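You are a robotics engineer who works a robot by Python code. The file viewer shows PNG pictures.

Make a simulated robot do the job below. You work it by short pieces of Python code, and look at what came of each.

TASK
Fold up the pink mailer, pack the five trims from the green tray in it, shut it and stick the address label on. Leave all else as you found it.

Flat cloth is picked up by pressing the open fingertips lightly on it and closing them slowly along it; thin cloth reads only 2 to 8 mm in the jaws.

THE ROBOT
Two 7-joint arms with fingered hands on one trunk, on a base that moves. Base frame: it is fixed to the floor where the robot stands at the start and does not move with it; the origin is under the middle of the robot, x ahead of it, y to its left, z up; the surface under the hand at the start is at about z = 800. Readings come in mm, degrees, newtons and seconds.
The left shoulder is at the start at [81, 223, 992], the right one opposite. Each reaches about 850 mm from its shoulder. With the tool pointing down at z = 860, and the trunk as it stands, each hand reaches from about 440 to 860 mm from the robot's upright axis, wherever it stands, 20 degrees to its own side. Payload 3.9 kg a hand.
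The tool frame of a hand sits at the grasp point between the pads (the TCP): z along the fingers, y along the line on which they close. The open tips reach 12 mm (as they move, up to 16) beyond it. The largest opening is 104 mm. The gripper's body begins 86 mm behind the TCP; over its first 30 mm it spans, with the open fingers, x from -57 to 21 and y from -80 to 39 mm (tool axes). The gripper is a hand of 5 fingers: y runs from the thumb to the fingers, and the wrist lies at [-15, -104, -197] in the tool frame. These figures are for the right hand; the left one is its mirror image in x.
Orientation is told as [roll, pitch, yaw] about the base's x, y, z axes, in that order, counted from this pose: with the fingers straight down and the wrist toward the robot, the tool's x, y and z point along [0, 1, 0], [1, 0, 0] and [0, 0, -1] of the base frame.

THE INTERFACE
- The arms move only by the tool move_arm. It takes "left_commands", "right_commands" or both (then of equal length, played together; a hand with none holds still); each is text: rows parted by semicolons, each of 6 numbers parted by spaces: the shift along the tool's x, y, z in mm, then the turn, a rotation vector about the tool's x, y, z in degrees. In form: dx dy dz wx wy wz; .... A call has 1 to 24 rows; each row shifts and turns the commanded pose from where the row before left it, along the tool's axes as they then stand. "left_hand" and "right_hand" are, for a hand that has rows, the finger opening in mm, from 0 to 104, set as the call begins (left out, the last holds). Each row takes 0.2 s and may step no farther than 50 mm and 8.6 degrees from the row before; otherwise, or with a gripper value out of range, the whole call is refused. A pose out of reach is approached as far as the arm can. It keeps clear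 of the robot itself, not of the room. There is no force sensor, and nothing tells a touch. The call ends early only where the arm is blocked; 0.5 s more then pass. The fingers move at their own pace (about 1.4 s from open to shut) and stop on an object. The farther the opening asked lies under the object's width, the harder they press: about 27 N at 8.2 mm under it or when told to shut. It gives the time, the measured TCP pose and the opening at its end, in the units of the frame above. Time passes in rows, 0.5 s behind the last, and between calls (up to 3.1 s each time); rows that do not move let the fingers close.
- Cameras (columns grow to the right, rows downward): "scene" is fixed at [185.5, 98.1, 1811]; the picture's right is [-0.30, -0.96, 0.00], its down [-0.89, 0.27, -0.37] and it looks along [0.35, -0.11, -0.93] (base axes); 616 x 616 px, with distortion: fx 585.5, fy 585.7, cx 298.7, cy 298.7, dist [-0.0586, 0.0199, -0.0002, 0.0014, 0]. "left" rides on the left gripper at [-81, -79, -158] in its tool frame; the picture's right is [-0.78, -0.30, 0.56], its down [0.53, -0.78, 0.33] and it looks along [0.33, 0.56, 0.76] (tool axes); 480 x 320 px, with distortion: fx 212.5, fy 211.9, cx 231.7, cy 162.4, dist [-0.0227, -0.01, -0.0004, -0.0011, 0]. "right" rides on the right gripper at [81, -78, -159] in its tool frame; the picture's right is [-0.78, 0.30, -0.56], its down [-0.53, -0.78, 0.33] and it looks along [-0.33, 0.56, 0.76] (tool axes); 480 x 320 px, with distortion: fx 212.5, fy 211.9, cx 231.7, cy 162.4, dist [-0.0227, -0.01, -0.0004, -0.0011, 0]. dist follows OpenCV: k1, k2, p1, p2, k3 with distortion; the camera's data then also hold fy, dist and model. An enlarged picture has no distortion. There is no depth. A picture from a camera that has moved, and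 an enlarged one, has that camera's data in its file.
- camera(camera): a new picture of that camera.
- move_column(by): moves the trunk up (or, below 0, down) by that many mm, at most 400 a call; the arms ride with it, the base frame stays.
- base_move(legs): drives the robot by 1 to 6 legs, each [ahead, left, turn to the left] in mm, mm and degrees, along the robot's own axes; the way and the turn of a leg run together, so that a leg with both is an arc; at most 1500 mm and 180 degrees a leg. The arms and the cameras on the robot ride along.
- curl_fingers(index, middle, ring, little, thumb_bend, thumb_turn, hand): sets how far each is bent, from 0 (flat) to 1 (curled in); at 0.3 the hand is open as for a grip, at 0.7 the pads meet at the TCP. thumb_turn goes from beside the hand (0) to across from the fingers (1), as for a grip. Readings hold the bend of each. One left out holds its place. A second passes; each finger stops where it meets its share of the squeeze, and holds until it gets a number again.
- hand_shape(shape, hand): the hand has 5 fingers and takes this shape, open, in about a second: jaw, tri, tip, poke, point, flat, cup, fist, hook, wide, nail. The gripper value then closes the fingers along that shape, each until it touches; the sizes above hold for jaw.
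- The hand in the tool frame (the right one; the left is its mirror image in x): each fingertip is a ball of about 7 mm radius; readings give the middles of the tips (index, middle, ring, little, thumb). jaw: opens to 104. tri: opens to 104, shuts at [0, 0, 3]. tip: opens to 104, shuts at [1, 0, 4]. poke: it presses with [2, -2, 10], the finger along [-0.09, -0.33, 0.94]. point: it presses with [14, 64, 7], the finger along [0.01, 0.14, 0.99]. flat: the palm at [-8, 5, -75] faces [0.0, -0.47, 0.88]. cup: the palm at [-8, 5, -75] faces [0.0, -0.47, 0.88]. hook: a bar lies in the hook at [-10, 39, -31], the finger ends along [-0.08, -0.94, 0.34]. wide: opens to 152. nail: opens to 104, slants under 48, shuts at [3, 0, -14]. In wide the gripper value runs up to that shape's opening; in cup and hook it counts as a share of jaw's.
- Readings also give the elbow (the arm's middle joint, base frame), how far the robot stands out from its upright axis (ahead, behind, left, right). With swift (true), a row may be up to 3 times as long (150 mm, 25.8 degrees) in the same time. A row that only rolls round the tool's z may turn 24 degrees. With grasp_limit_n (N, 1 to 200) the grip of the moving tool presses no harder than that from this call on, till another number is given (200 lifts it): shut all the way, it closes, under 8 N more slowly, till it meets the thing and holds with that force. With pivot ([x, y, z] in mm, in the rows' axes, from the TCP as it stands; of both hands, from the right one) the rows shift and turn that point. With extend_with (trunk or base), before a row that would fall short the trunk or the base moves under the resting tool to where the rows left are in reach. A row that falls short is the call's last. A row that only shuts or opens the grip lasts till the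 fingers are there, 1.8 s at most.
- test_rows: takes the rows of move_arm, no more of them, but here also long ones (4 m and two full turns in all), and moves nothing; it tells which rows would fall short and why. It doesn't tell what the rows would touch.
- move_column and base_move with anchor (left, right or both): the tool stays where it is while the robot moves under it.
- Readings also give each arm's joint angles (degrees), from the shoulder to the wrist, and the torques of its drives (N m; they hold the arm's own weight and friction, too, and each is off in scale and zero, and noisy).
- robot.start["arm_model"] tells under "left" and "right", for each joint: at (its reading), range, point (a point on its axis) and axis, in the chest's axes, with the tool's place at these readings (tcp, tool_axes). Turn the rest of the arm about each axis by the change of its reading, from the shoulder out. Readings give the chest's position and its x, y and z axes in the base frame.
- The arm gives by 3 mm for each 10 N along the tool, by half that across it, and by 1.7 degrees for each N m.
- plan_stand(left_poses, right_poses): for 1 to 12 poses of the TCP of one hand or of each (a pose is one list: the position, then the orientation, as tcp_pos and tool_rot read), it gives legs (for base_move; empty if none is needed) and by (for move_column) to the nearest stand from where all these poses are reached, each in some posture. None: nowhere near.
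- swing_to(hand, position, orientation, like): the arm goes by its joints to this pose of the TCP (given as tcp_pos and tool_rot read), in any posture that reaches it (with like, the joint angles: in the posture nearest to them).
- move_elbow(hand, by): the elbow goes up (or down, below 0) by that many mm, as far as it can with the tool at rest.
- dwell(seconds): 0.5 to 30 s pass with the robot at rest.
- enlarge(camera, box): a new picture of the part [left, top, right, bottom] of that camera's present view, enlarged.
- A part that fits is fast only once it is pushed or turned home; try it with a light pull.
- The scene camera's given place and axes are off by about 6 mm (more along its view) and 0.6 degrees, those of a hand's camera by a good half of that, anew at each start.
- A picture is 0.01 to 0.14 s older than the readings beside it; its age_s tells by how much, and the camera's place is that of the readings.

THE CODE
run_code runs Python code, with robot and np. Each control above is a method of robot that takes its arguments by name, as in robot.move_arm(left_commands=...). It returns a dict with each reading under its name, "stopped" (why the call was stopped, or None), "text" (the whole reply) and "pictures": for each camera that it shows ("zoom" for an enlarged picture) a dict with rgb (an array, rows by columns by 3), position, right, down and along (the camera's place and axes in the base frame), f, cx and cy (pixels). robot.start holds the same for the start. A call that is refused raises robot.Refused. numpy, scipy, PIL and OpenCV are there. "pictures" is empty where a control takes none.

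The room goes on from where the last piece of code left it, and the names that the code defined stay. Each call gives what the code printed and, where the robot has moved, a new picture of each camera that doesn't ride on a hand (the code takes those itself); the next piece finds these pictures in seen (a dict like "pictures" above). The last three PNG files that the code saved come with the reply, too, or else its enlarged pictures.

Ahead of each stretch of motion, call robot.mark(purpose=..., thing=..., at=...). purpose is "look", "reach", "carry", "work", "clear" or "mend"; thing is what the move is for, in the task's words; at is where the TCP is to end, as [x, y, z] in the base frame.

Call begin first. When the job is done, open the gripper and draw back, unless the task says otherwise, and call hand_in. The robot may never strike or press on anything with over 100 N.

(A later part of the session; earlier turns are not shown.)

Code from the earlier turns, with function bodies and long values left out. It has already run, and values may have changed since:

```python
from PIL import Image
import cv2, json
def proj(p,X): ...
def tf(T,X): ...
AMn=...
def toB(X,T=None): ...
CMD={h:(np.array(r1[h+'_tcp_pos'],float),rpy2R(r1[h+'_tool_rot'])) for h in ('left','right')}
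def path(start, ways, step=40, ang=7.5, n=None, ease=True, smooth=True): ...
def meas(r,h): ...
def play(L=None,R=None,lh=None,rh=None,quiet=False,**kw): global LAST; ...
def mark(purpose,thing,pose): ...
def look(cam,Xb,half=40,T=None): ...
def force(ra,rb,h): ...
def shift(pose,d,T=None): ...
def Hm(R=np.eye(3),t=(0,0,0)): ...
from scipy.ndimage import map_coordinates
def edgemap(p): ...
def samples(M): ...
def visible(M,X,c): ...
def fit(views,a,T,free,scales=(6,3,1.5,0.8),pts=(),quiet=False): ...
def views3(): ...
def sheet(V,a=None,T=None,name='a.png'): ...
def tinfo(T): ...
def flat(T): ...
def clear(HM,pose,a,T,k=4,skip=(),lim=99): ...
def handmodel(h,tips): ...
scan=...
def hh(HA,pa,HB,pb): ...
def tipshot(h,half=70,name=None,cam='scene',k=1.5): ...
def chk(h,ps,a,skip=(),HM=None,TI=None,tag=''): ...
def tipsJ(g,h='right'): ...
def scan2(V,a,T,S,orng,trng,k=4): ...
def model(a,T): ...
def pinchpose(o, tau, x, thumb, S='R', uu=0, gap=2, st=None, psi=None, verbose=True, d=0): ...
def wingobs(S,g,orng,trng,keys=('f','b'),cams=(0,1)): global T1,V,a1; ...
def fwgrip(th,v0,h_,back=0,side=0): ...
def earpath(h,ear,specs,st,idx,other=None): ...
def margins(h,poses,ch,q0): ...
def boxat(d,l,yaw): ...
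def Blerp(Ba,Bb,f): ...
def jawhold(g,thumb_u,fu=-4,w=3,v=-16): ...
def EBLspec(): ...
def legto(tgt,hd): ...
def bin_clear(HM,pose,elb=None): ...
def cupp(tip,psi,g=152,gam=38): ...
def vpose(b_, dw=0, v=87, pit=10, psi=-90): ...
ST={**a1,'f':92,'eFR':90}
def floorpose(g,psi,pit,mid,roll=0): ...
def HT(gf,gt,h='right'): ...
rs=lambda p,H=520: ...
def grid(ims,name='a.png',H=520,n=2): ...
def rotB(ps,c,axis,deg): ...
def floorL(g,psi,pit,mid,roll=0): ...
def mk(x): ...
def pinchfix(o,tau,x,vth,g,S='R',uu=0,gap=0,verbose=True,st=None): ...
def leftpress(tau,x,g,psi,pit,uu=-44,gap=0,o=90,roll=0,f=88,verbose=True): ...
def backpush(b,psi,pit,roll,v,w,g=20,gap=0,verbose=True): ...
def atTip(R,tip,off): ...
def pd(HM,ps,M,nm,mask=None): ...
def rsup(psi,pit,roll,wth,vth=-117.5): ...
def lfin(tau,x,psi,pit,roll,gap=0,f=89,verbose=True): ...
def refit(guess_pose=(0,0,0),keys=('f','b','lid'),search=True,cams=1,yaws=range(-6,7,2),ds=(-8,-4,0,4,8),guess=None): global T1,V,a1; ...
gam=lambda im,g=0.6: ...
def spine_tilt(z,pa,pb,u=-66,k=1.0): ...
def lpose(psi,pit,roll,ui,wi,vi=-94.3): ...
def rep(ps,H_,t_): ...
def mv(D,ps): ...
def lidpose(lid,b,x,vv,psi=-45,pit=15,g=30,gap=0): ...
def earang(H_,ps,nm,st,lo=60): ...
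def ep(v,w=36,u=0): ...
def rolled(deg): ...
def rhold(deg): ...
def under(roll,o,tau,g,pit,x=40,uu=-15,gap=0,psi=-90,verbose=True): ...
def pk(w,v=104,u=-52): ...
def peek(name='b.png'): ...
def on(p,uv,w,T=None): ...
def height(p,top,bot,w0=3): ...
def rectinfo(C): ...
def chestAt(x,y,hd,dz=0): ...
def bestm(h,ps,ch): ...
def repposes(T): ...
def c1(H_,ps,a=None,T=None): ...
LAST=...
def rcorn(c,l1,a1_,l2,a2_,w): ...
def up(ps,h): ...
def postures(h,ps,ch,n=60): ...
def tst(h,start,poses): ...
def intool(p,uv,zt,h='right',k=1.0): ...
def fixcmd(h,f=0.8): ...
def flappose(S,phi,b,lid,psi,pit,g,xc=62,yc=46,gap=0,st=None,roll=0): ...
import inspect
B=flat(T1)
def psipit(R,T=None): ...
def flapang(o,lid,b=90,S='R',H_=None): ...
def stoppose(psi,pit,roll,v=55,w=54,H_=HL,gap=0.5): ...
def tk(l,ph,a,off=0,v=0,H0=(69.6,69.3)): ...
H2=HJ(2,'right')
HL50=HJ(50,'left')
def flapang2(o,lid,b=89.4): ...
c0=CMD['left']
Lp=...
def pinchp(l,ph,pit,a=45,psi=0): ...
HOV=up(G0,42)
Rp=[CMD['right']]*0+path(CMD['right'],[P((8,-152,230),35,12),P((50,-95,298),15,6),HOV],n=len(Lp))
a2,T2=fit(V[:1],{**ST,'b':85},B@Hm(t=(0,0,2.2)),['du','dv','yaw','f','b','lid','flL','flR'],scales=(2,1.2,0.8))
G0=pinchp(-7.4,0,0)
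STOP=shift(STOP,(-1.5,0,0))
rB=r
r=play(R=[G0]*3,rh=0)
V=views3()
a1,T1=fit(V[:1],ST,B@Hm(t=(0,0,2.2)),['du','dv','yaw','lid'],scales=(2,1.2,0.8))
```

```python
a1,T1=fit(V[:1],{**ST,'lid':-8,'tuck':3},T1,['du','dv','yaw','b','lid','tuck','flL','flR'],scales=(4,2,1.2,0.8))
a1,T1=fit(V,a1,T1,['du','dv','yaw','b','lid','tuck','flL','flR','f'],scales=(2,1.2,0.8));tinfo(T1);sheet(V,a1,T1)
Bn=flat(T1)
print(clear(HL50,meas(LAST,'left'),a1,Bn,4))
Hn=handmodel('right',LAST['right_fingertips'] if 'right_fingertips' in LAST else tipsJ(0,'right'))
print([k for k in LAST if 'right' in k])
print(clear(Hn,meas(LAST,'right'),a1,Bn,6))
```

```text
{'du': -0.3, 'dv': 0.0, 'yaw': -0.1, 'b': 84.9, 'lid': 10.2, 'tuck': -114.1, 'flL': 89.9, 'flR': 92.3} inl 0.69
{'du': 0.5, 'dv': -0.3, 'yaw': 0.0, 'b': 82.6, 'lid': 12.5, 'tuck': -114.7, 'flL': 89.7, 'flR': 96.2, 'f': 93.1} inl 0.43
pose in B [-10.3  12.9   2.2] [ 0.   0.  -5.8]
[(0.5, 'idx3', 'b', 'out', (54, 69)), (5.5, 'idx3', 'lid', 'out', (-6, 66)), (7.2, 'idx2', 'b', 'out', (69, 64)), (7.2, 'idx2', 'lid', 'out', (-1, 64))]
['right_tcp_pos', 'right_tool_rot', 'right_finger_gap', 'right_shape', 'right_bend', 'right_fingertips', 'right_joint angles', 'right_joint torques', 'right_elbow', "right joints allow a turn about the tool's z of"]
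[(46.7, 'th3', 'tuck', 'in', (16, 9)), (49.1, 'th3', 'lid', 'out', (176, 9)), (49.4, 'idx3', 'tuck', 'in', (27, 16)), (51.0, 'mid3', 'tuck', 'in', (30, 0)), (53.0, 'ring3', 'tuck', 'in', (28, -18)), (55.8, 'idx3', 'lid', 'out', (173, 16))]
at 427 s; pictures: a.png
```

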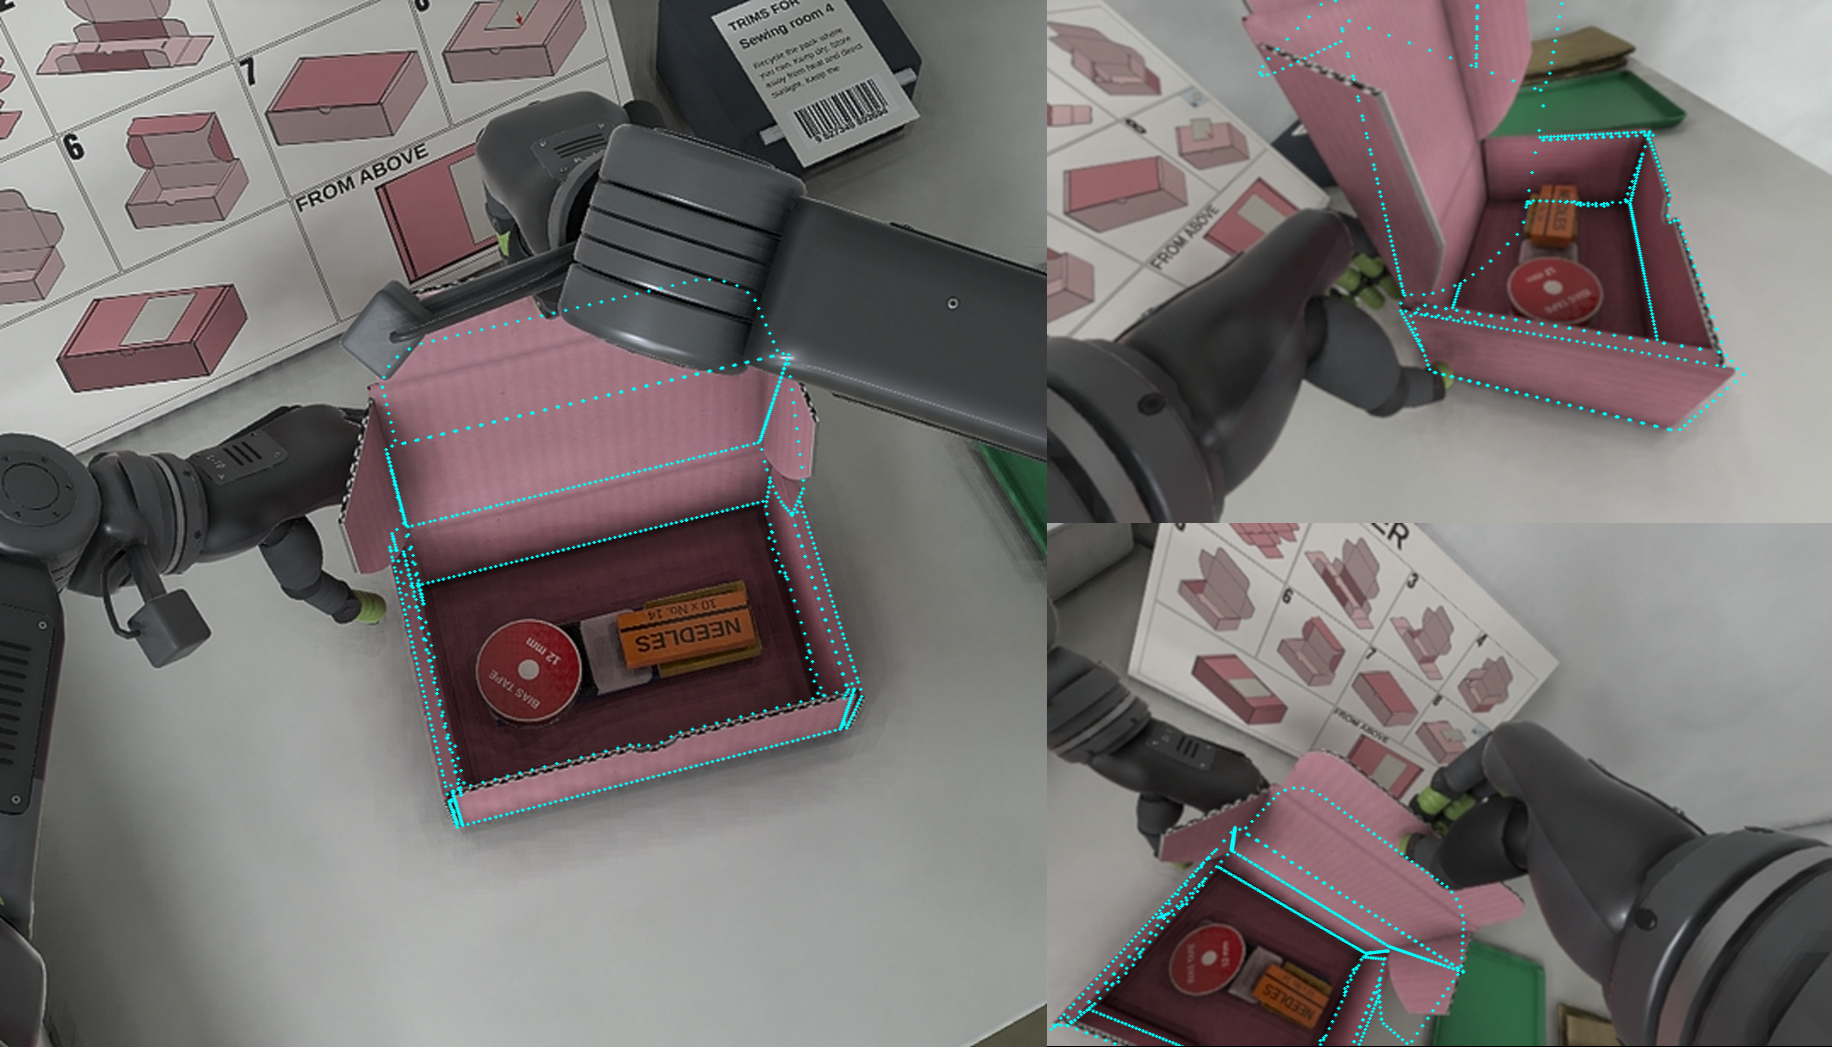

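```python
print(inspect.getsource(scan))
def score(V,a,T,only=None):
    M=model(a,T);X=samples(M if only is None else {k:M[k] for k in only});s=0
    for p in V:
        if '_e' not in p: p['_e']=edgemap(p)[0]
        uv=proj(p,X);h,w=p['rgb'].shape[:2];Y=X-p['position'];dep=Y@p['along']
        k=visible(M,X,p['position'])&(uv[:,0]>3)&(uv[:,1]>3)&(uv[:,0]<w-4)&(uv[:,1]<h-4)&(dep>0.45*np.linalg.norm(Y,axis=1))
        d=map_coordinates(p['_e'],[uv[k,1],uv[k,0]],order=1,mode='nearest')*dep[k]/p['f'];s+=np.exp(-(d/1.5)**2).sum()
    return s
sc=sorted([(round(score(V,{**ST,'lid':l,'tuck':t,'b':b},T1)),b,l,t) for b in (84,87,90) for l in range(-20,1,2) for t in (-4,2,8,14)],reverse=True);print(sc[:6])
_,b_,l_,t_=sc[0]
a1,T1=fit(V,{**ST,'b':b_,'lid':l_,'tuck':t_},T1,['du','dv','yaw','b','lid','tuck','flL','flR'],scales=(1.2,0.8));tinfo(T1);sheet(V,a1,T1)
Bn=flat(T1);print(clear(HL50,meas(LAST,'left'),a1,Bn,4));print(clear(Hn,meas(LAST,'right'),a1,Bn,6));print(LAST['right_fingertips'])
```

```text
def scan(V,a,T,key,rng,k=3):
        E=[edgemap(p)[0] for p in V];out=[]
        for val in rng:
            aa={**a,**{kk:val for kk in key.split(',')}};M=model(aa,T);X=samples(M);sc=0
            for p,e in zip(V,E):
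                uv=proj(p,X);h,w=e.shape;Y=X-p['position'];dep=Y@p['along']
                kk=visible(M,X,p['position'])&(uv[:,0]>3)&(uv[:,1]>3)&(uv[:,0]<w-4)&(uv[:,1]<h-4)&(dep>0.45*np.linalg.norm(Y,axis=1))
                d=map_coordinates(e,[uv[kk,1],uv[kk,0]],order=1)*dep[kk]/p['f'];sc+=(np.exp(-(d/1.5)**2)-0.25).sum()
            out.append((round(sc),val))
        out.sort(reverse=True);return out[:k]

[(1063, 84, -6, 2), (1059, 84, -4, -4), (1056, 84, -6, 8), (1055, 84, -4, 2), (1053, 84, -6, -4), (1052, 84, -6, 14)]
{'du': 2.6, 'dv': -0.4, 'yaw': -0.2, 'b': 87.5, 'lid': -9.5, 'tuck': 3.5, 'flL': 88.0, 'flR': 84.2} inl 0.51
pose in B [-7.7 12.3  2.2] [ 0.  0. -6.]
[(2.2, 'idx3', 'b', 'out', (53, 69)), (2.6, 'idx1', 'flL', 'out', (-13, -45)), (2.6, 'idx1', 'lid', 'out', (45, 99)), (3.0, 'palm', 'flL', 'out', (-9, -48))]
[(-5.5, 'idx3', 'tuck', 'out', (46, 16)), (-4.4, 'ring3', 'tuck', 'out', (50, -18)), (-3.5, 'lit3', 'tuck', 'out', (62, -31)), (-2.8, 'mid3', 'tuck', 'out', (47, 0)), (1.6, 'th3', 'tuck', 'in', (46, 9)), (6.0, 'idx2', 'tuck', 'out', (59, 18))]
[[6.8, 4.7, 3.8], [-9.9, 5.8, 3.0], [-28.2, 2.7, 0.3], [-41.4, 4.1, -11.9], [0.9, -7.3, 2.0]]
at 427 s; pictures: a.png
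```

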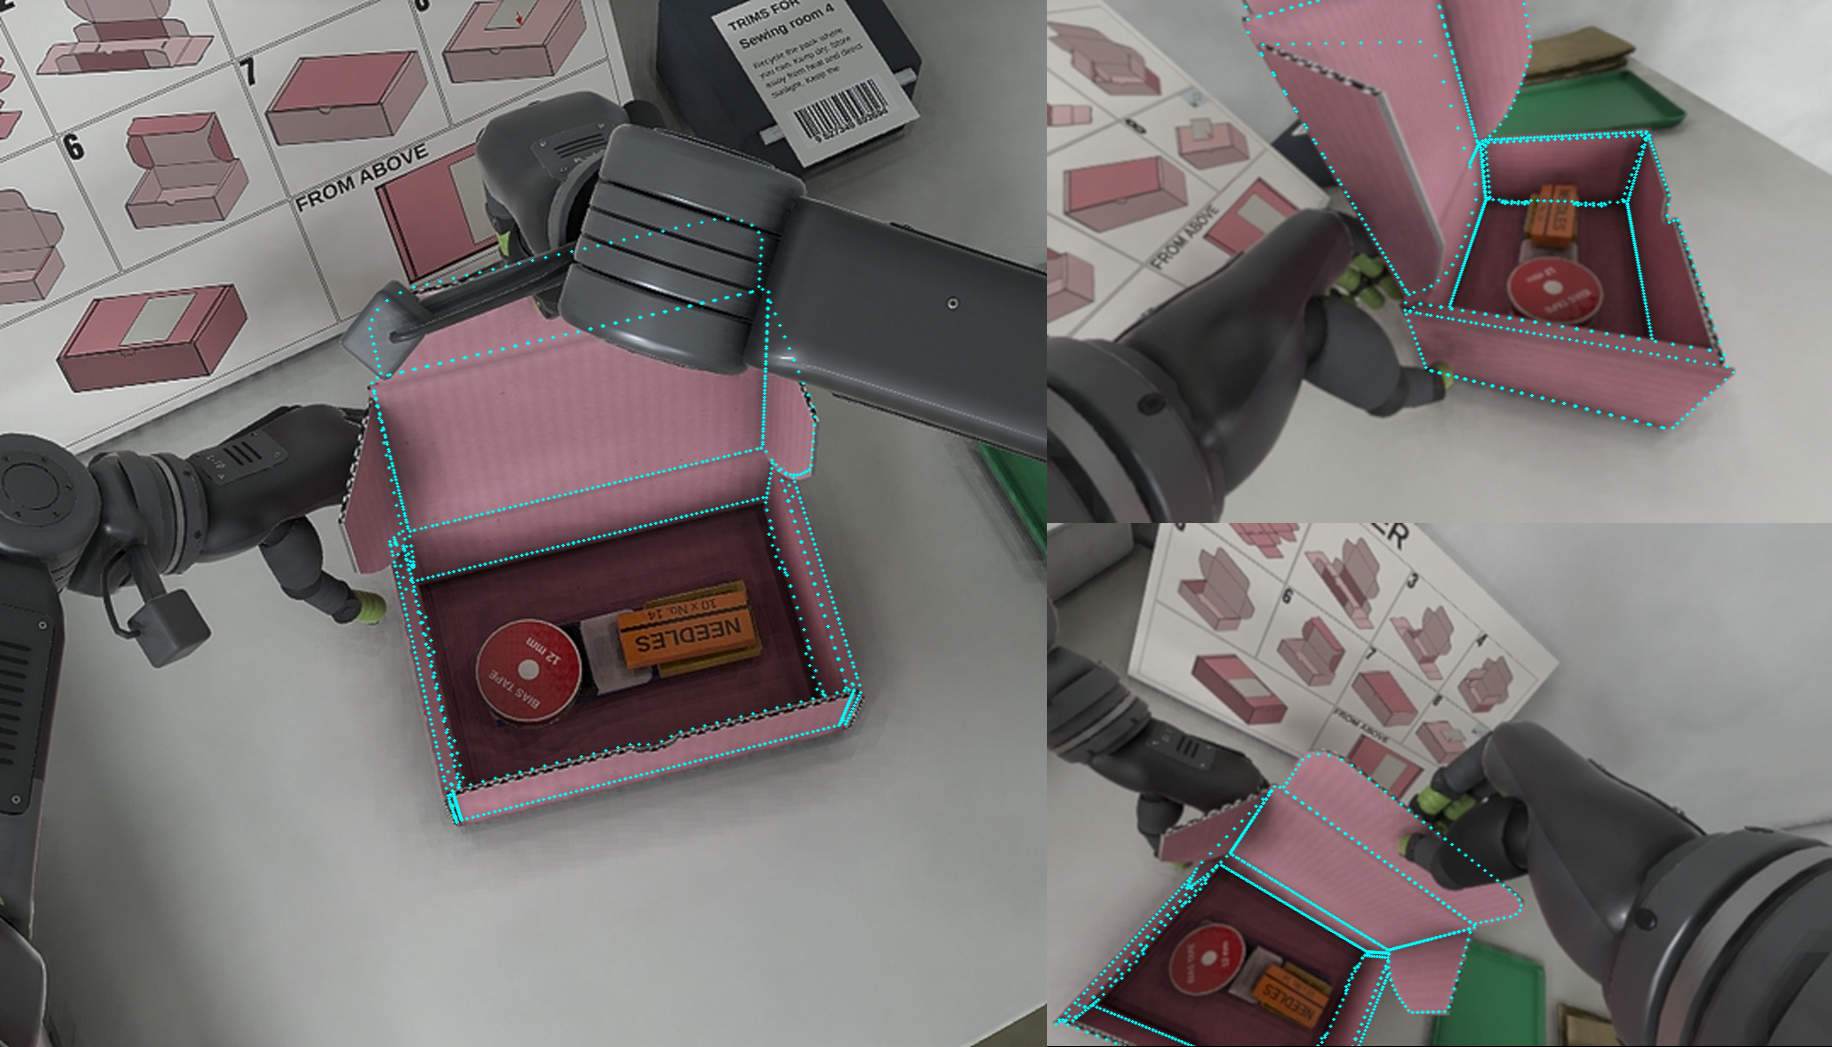

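```python
print(scan(V,a1,T1,'flL',range(56,96,2),4),scan(V,a1,T1,'flR',range(60,100,2),4))
a1,T1=fit(V,{**a1,'flL':72,'b':85,'lid':-6},T1,['du','dv','yaw','b','lid','tuck','flL','flR'],scales=(1.2,0.8));tinfo(T1);sheet(V,a1,T1)
Bn=flat(T1);print(clear(HL50,meas(LAST,'left'),a1,Bn,4))
z1=look('scene',[55,115,130],70);z2=look('left',[55,105,120],70);z3=look('right',[55,105,130],70)
grid([z1['rgb'],z2['rgb'],z3['rgb']],'b.png',560,3)
```

```text
[(688, 62), (684, 64), (677, 60), (671, 66)] [(655, 84), (649, 86), (647, 82), (642, 88)]
{'du': 0.2, 'dv': -0.3, 'yaw': -0.3, 'b': 85.2, 'lid': -5.7, 'tuck': 2.9, 'flL': 64.2, 'flR': 85.2} inl 0.53
pose in B [-7.6 12.   2.2] [ 0.   0.  -6.3]
[(-0.5, 'idx3', 'b', 'out', (53, 70)), (0.5, 'idx1', 'flL', 'out', (-8, -44)), (0.5, 'idx1', 'lid', 'out', (44, 100)), (2.4, 'palm', 'flL', 'out', (-1, -48))]
at 427 s; pictures: a.png
```

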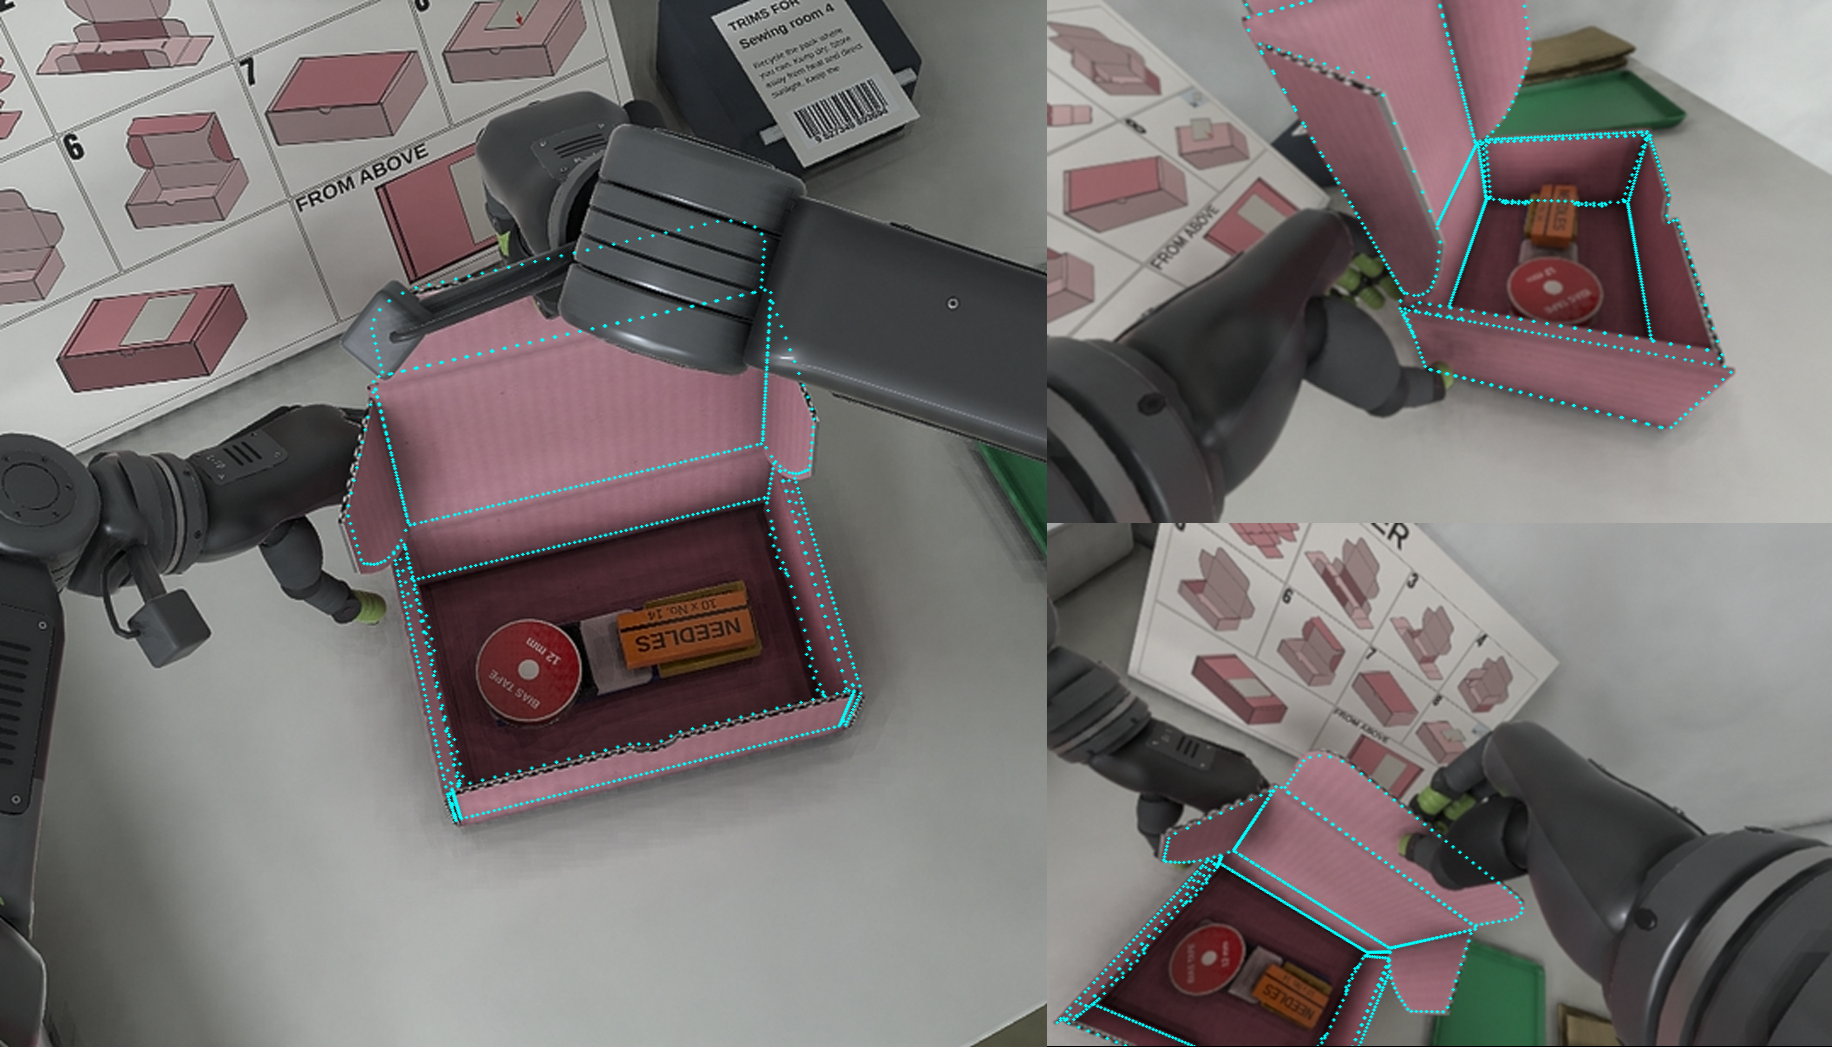

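```python
z1=look('scene',[55,115,120],60);z2=look('left',[55,105,110],60);z3=look('right',[55,105,110],60)
grid([z1['rgb'],z2['rgb'],z3['rgb']],'c.png',540,3)
print(LAST['left_fingertips'],LAST['left_joint torques'],rB['left_joint torques'],force(rB,LAST,'left'))
```

```text
[[-5.9, 31.8, 3.8], [11.1, 31.9, 4.3], [27.8, 31.3, 0.8], [42.3, 34.0, -12.0], [-0.3, -33.0, 3.4]] [16.24, 4.52, 5.76, 0.33, 0.96, -0.42, -0.09] [17.01, 3.96, 6.06, 0.05, 1.11, -0.42, -0.07] [ 0.3 -0.2  0.8]
at 427 s; pictures: none, as the robot has not moved
```

View /tmp/c.png

```text
The path /tmp/c.png does not exist. Please provide a valid path.
```

```python
import os
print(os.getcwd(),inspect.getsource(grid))
Image.fromarray(np.hstack([cv2.resize(np.ascontiguousarray(z['rgb']),(int(z['rgb'].shape[1]*540/z['rgb'].shape[0]),540)) for z in (z1,z2,z3)])).save('a.png')
```

```text
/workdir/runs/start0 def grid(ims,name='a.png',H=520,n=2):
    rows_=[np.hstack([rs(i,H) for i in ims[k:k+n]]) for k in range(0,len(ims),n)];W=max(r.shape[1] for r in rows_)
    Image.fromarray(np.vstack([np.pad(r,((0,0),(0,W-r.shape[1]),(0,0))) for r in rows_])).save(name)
at 427 s; pictures: none, as the robot has not moved
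```

View /workdir/runs/start0/a.png

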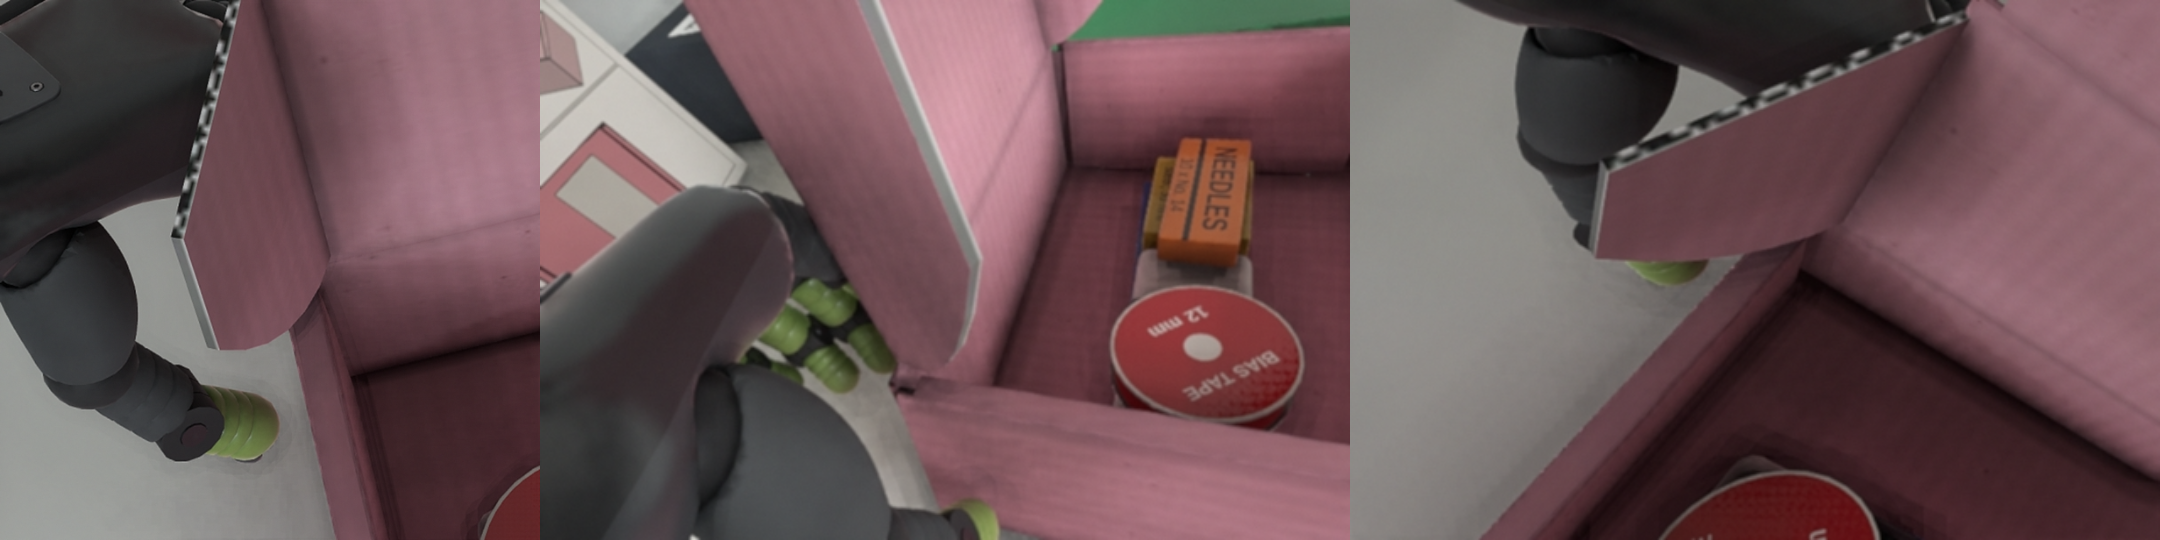

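```python
B=flat(T1);ST.update({k:float(a1[k]) for k in ('b','lid','tuck','flL','flR')})
HN=(69+68.3*np.cos(np.radians(ST['b'])),1+68.3*np.sin(np.radians(ST['b'])))
c0=CMD['right'];Q0=toB((c0[0]+c0[1]@np.array([0,-1,3.]))[None],B)[0];print(HN,Q0,tk(-10.5,3,46,0,0,HN),psipit(c0[1]))
def pfold(l,ph,dp,a=46):
    ps=rotB(c0,Q0,(0,1,0),-dp);return shift(ps,tk(l,ph,a,0,Q0[1],HN)-Q0)
seq=[(-1,10,15),(6,28,32),(11,52,50),(13,74,63),(14,90,70)]
PF=[pfold(*s) for s in seq]
for ps in PF: print(toB(ps[0][None],B)[0].round(1),psipit(ps[1]),hh(H2,ps,HL50,CMD['left']))
pp=path(c0,PF[:2],step=14,ang=5);pp2=path(PF[1],PF[2:],step=12,ang=5)
print(len(pp),len(pp2),tst('right',c0,pp+pp2))
```

```text
(np.float64(74.76505880708132), np.float64(69.05625685380363)) [103.7   9.5 246.7] [105.1   0.  246. ] (np.float64(6.3), 0.0, 0.0)
[ 70.1   9.7 251.2] (np.float64(6.1), 14.9, -1.6) (145.7, 'idx3', 'palm')
[ 34.3   9.7 243.1] (np.float64(5.4), 31.8, -3.4) (148.2, 'idx3', 'palm')
[  6.6   9.7 223.8] (np.float64(4.1), 49.6, -4.8) (147.0, 'idx3', 'palm')
[ -3.4   9.7 203.9] (np.float64(2.9), 62.3, -5.6) (141.2, 'idx3', 'palm')
[ -4.7   9.7 189.5] (np.float64(2.2), 69.1, -6.0) (134.8, 'idx3', 'palm')
8 9 every row is in reach
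at 427 s; pictures: scene
```

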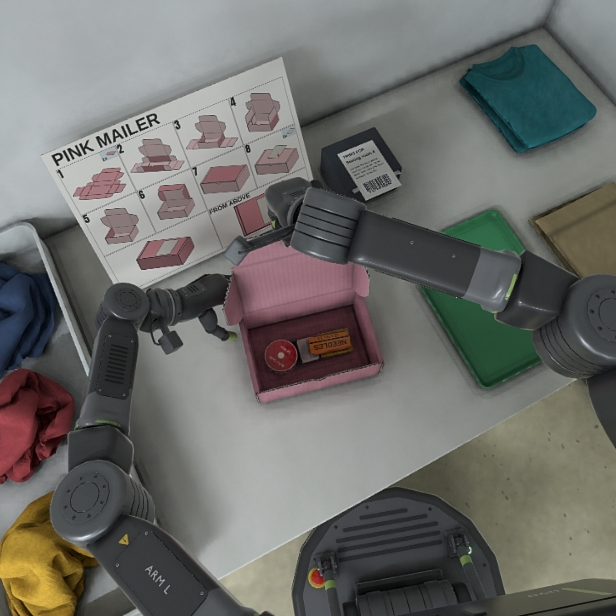

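```python
PF[0]=up(PF[0],-2.5);PF[1]=up(PF[1],-2)
pp=path(c0,PF[:2],step=14,ang=5)
mark('work','tuck of the mailer lid',PF[-1])
rA=LAST
r=play(R=pp)
print(force(rA,r,'right'),force(rA,r,'left'))
V=views3();T0=B@Hm(t=(0,0,2.2))
sc=sorted([(round(score(V,{**ST,'lid':l,'tuck':t},T0)),l,t) for l in range(0,24,3) for t in range(0,60,8)],reverse=True);print(sc[:4])
a1,T1=fit(V,{**ST,'lid':sc[0][1],'tuck':sc[0][2]},T0,['du','dv','yaw','lid','tuck','flL','flR'],scales=(2,1.2,0.8));tinfo(T1);sheet(V,a1,T1)
```

```text
t 429.3 stopped None
  right tcpB [ 31.8  11.3 244.9] err [-2.5  1.6  3.8] [ 0.4 -0.3  0.3] gap 0.0 idx [ 38.3  18.1 244.2] mid [ 39.3   2.1 246. ] thb [ 27.3  12.1 240.4] 
    q [88.1, -2.6, -92.3, 94.6, 17.0, -87.6, 88.0] tq [14.32, -0.21, 5.19, 0.19, -0.27, -0.44, 0.02]
[2.4 3.2 4.7] [-1.   0.1  0.1]
[(700, 18, 0), (699, 18, 8), (676, 18, 16), (670, 18, 40)]
{'du': -4.8, 'dv': 3.6, 'yaw': -1.0, 'lid': 16.4, 'tuck': 6.0, 'flL': 64.3, 'flR': 85.4} inl 0.54
pose in B [-4.8  3.6  2.2] [ 0.  0. -1.]
at 429 s; pictures: scene, a.png
```

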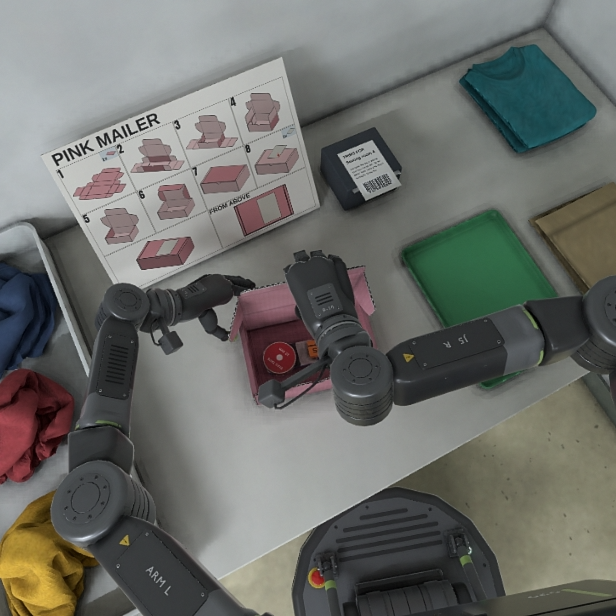

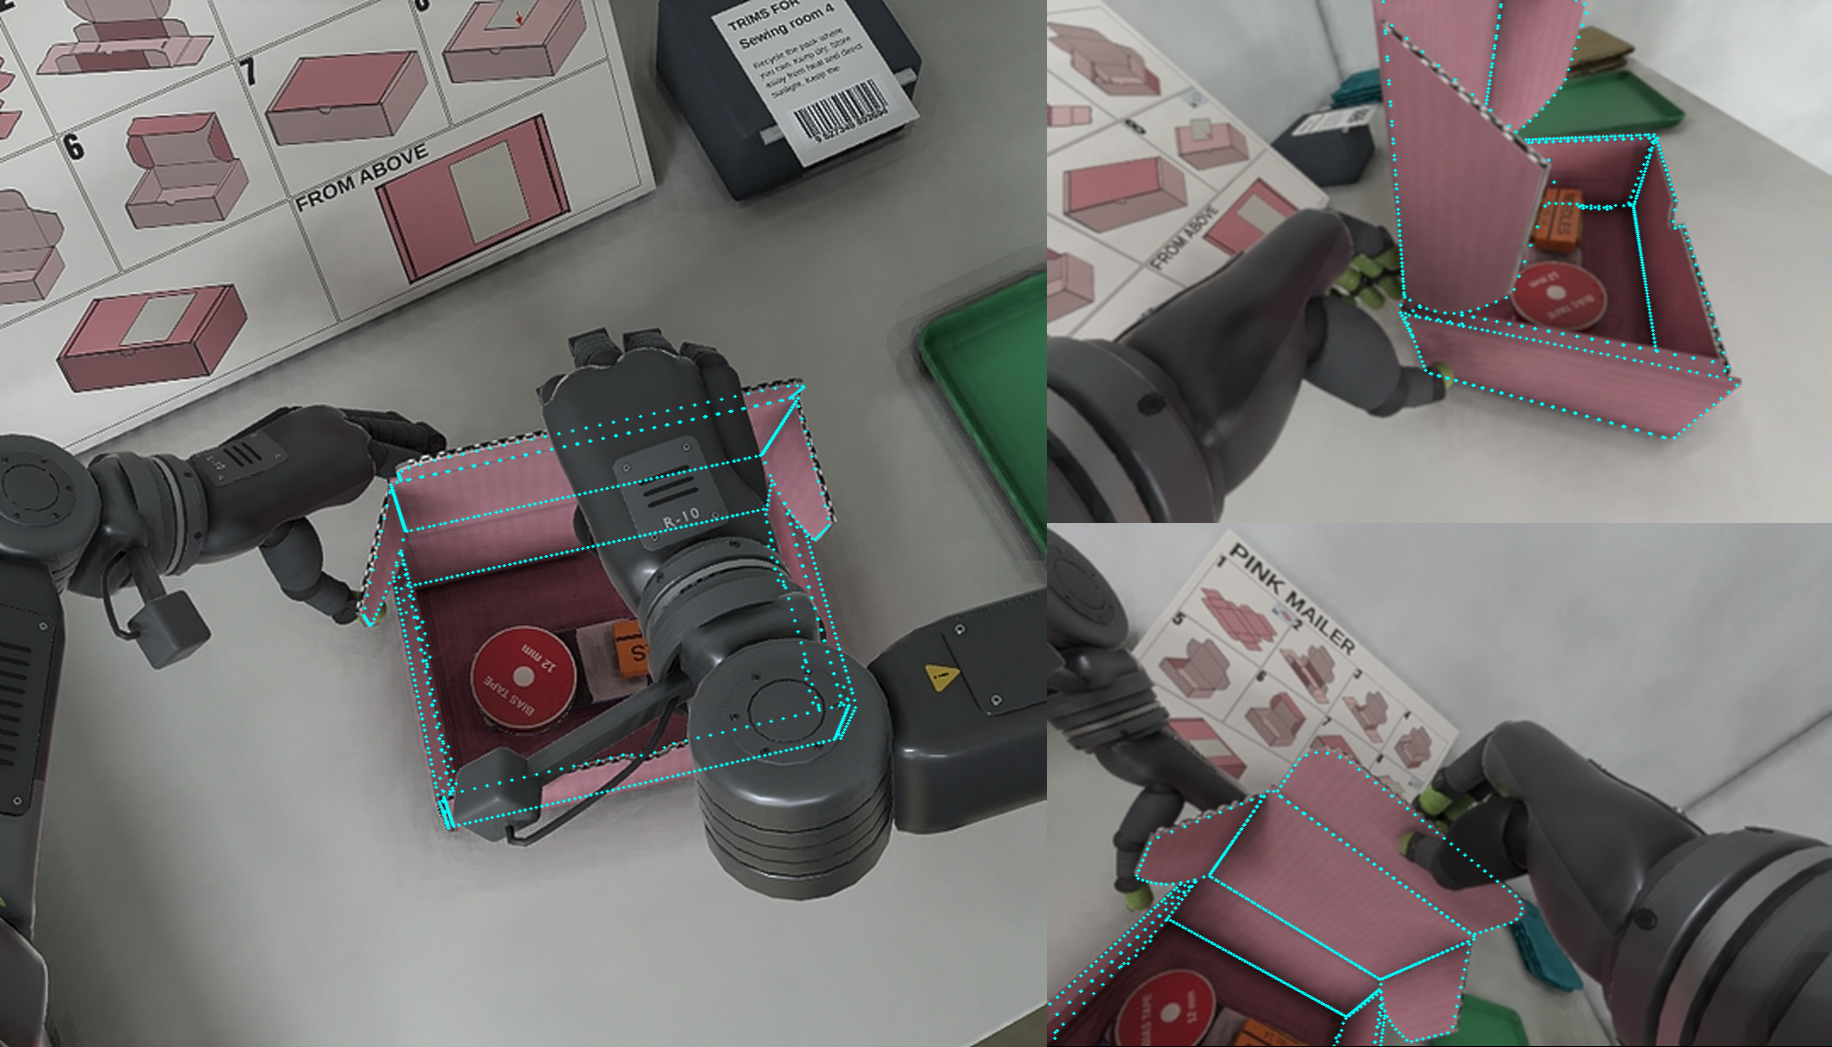

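```python
Bn=flat(T1);print(clear(HL50,meas(LAST,'left'),a1,Bn,2))
def pf2(u,w,dp):
    ps=rotB(c0,Q0,(0,1,0),-dp);return shift(ps,np.array([u,Q0[1]+1,w])-Q0)
W=[pf2(29,231,42),pf2(19,219,52)]
pp=path(CMD['right'],W,step=7,ang=4)
STOP=shift(CMD['left'],(-4,0,0));print(len(pp))
r=play(R=pp,L=path(CMD['left'],[STOP],n=2))
print(force(rA,r,'right'),force(rA,r,'left'))
def lidfit(T0,ls,ts,extra={},cams=(0,1,2),keys=('du','dv','yaw','lid','tuck','flL','flR')):
    global V,a1,T1
    V=views3();VV=[V[i] for i in cams];a={**ST,**extra}
    sc=sorted([(round(score(VV,{**a,'lid':l,'tuck':t},T0)),l,t) for l in ls for t in ts],reverse=True);print(sc[:4])
    a1,T1=fit(VV,{**a,'lid':sc[0][1],'tuck':sc[0][2]},T0,list(keys),scales=(2,1.2,0.8));tinfo(T1);sheet(V,a1,T1)
lidfit(T1,range(0,27,3),range(0,80,8))
```

```text
[(2.4, 'idx3', 'b', 'out', (53, 68)), (6.6, 'th3', 'oL', 'out', (35, -50))]
6
t 430.9 stopped None
  left tcpB [ 62.3 100.9  46.6] err [-3.  -0.1 -0.3] [ 0.1 -0.1 -0.1] gap 50.3 idx [75.4 70.8 53.6] mid [87.8 78.3 45.2] thb [ 42.7 125.6  36.2] 
    q [64.0, 44.0, -76.4, 50.6, 138.9, -64.7, -61.5] tq [16.26, 3.87, 5.91, 0.67, 1.13, -0.75, -0.08]
  right tcpB [ 13.2  11.4 228.6] err [-4.1  0.7  7. ] [ 0.2 -0.7  0. ] gap 0.0 idx [ 21.2  17.9 230.7] mid [ 20.2   1.7 231.5] thb [ 11.5  11.4 223.6] 
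    q [76.0, -3.3, -98.5, 98.2, -15.8, -94.8, 90.3] tq [9.99, -1.4, 3.02, 0.61, 1.41, 0.4, 0.03]
[ 7.7  1.8 11.4] [ 1.2  0.7 -0.7]
[(919, 12, 48), (911, 12, 40), (910, 12, 32), (910, 12, 24)]
{'du': 1.2, 'dv': -0.1, 'yaw': 0.0, 'lid': 13.8, 'tuck': 44.6, 'flL': 64.1, 'flR': 82.6} inl 0.56
pose in B [-3.6  3.5  2.2] [ 0.  0. -1.]
at 431 s; pictures: scene, a.png
```

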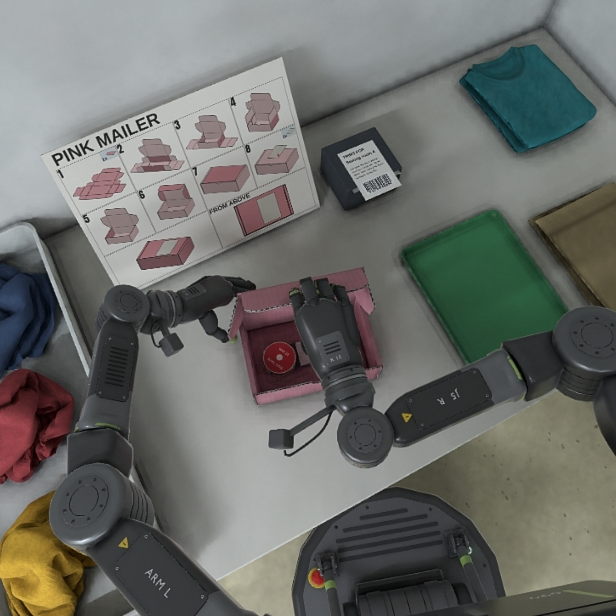

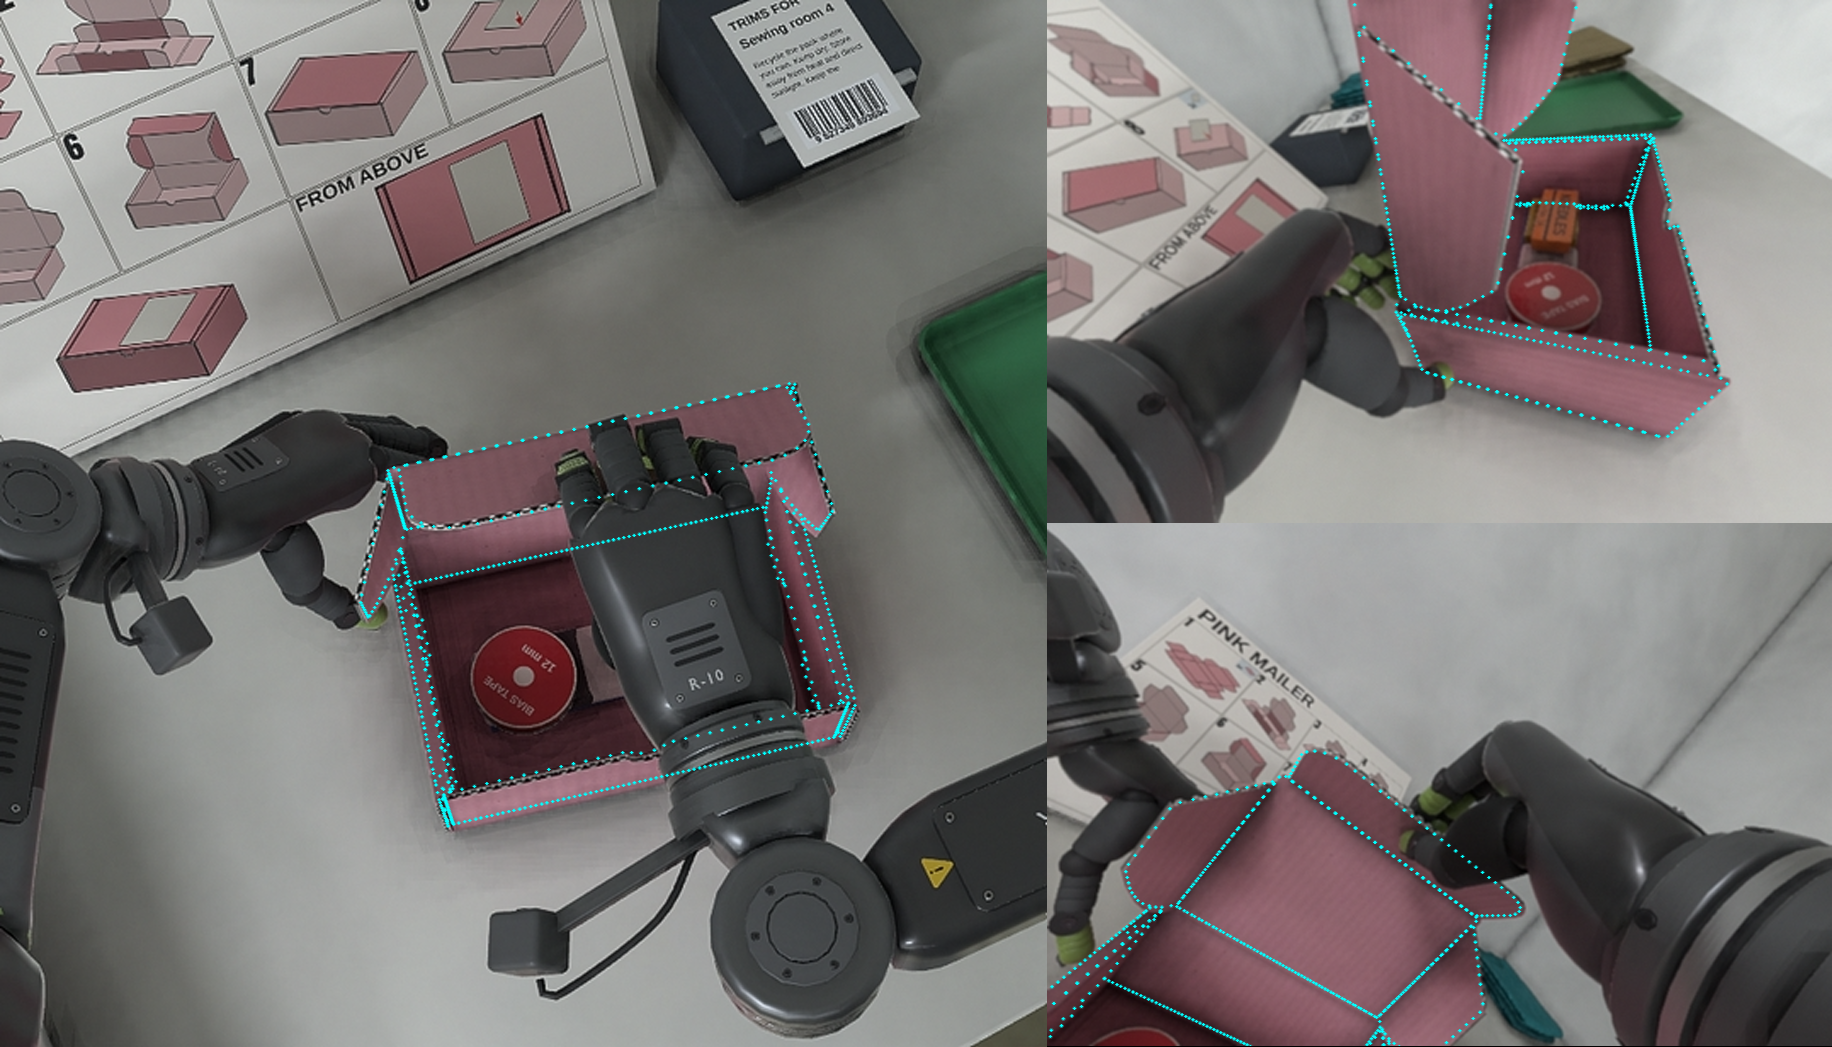

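```python
W=[pf2(13,206,61),pf2(9,193,68),pf2(8,183,73)]
pp=path(CMD['right'],W,step=8,ang=4)
t_=tst('right',CMD['right'],pp);print(len(pp),t_,AMn['right']['rng'].T)
if t_.startswith('every'):
    r=play(R=pp)
    print(force(rA,r,'right'),force(rA,r,'left'))
    lidfit(T1,range(3,27,3),range(60,120,8))
```

```text
7 every row is in reach [[ -66.  -23. -147.    2. -164. -115. -172.]
 [ 170.  147.  147.  144.  164.  115.  172.]]
t 432.9 stopped None
  right tcpB [  1.3  12.1 194.7] err [-4.1  1.4  9.9] [ 0.5 -1.8  0.2] gap 0.0 idx [  7.9  18.5 199.7] mid [  7.1   2.1 201.4] thb [  1.5  12.5 188.5] 
    q [61.2, -4.0, -104.6, 87.2, -51.8, -94.1, 95.5] tq [6.87, -1.57, 1.68, 1.0, 2.83, 0.74, -0.05]
[15.1  3.2 19.8] [ 2.4  0.  -0.9]
[(951, 15, 92), (929, 15, 100), (922, 15, 60), (919, 15, 116)]
{'du': -0.0, 'dv': 0.1, 'yaw': 0.1, 'lid': 14.7, 'tuck': 92.9, 'flL': 63.9, 'flR': 80.9} inl 0.61
pose in B [-3.6  3.6  2.2] [ 0.   0.  -0.8]
at 433 s; pictures: scene, a.png
```

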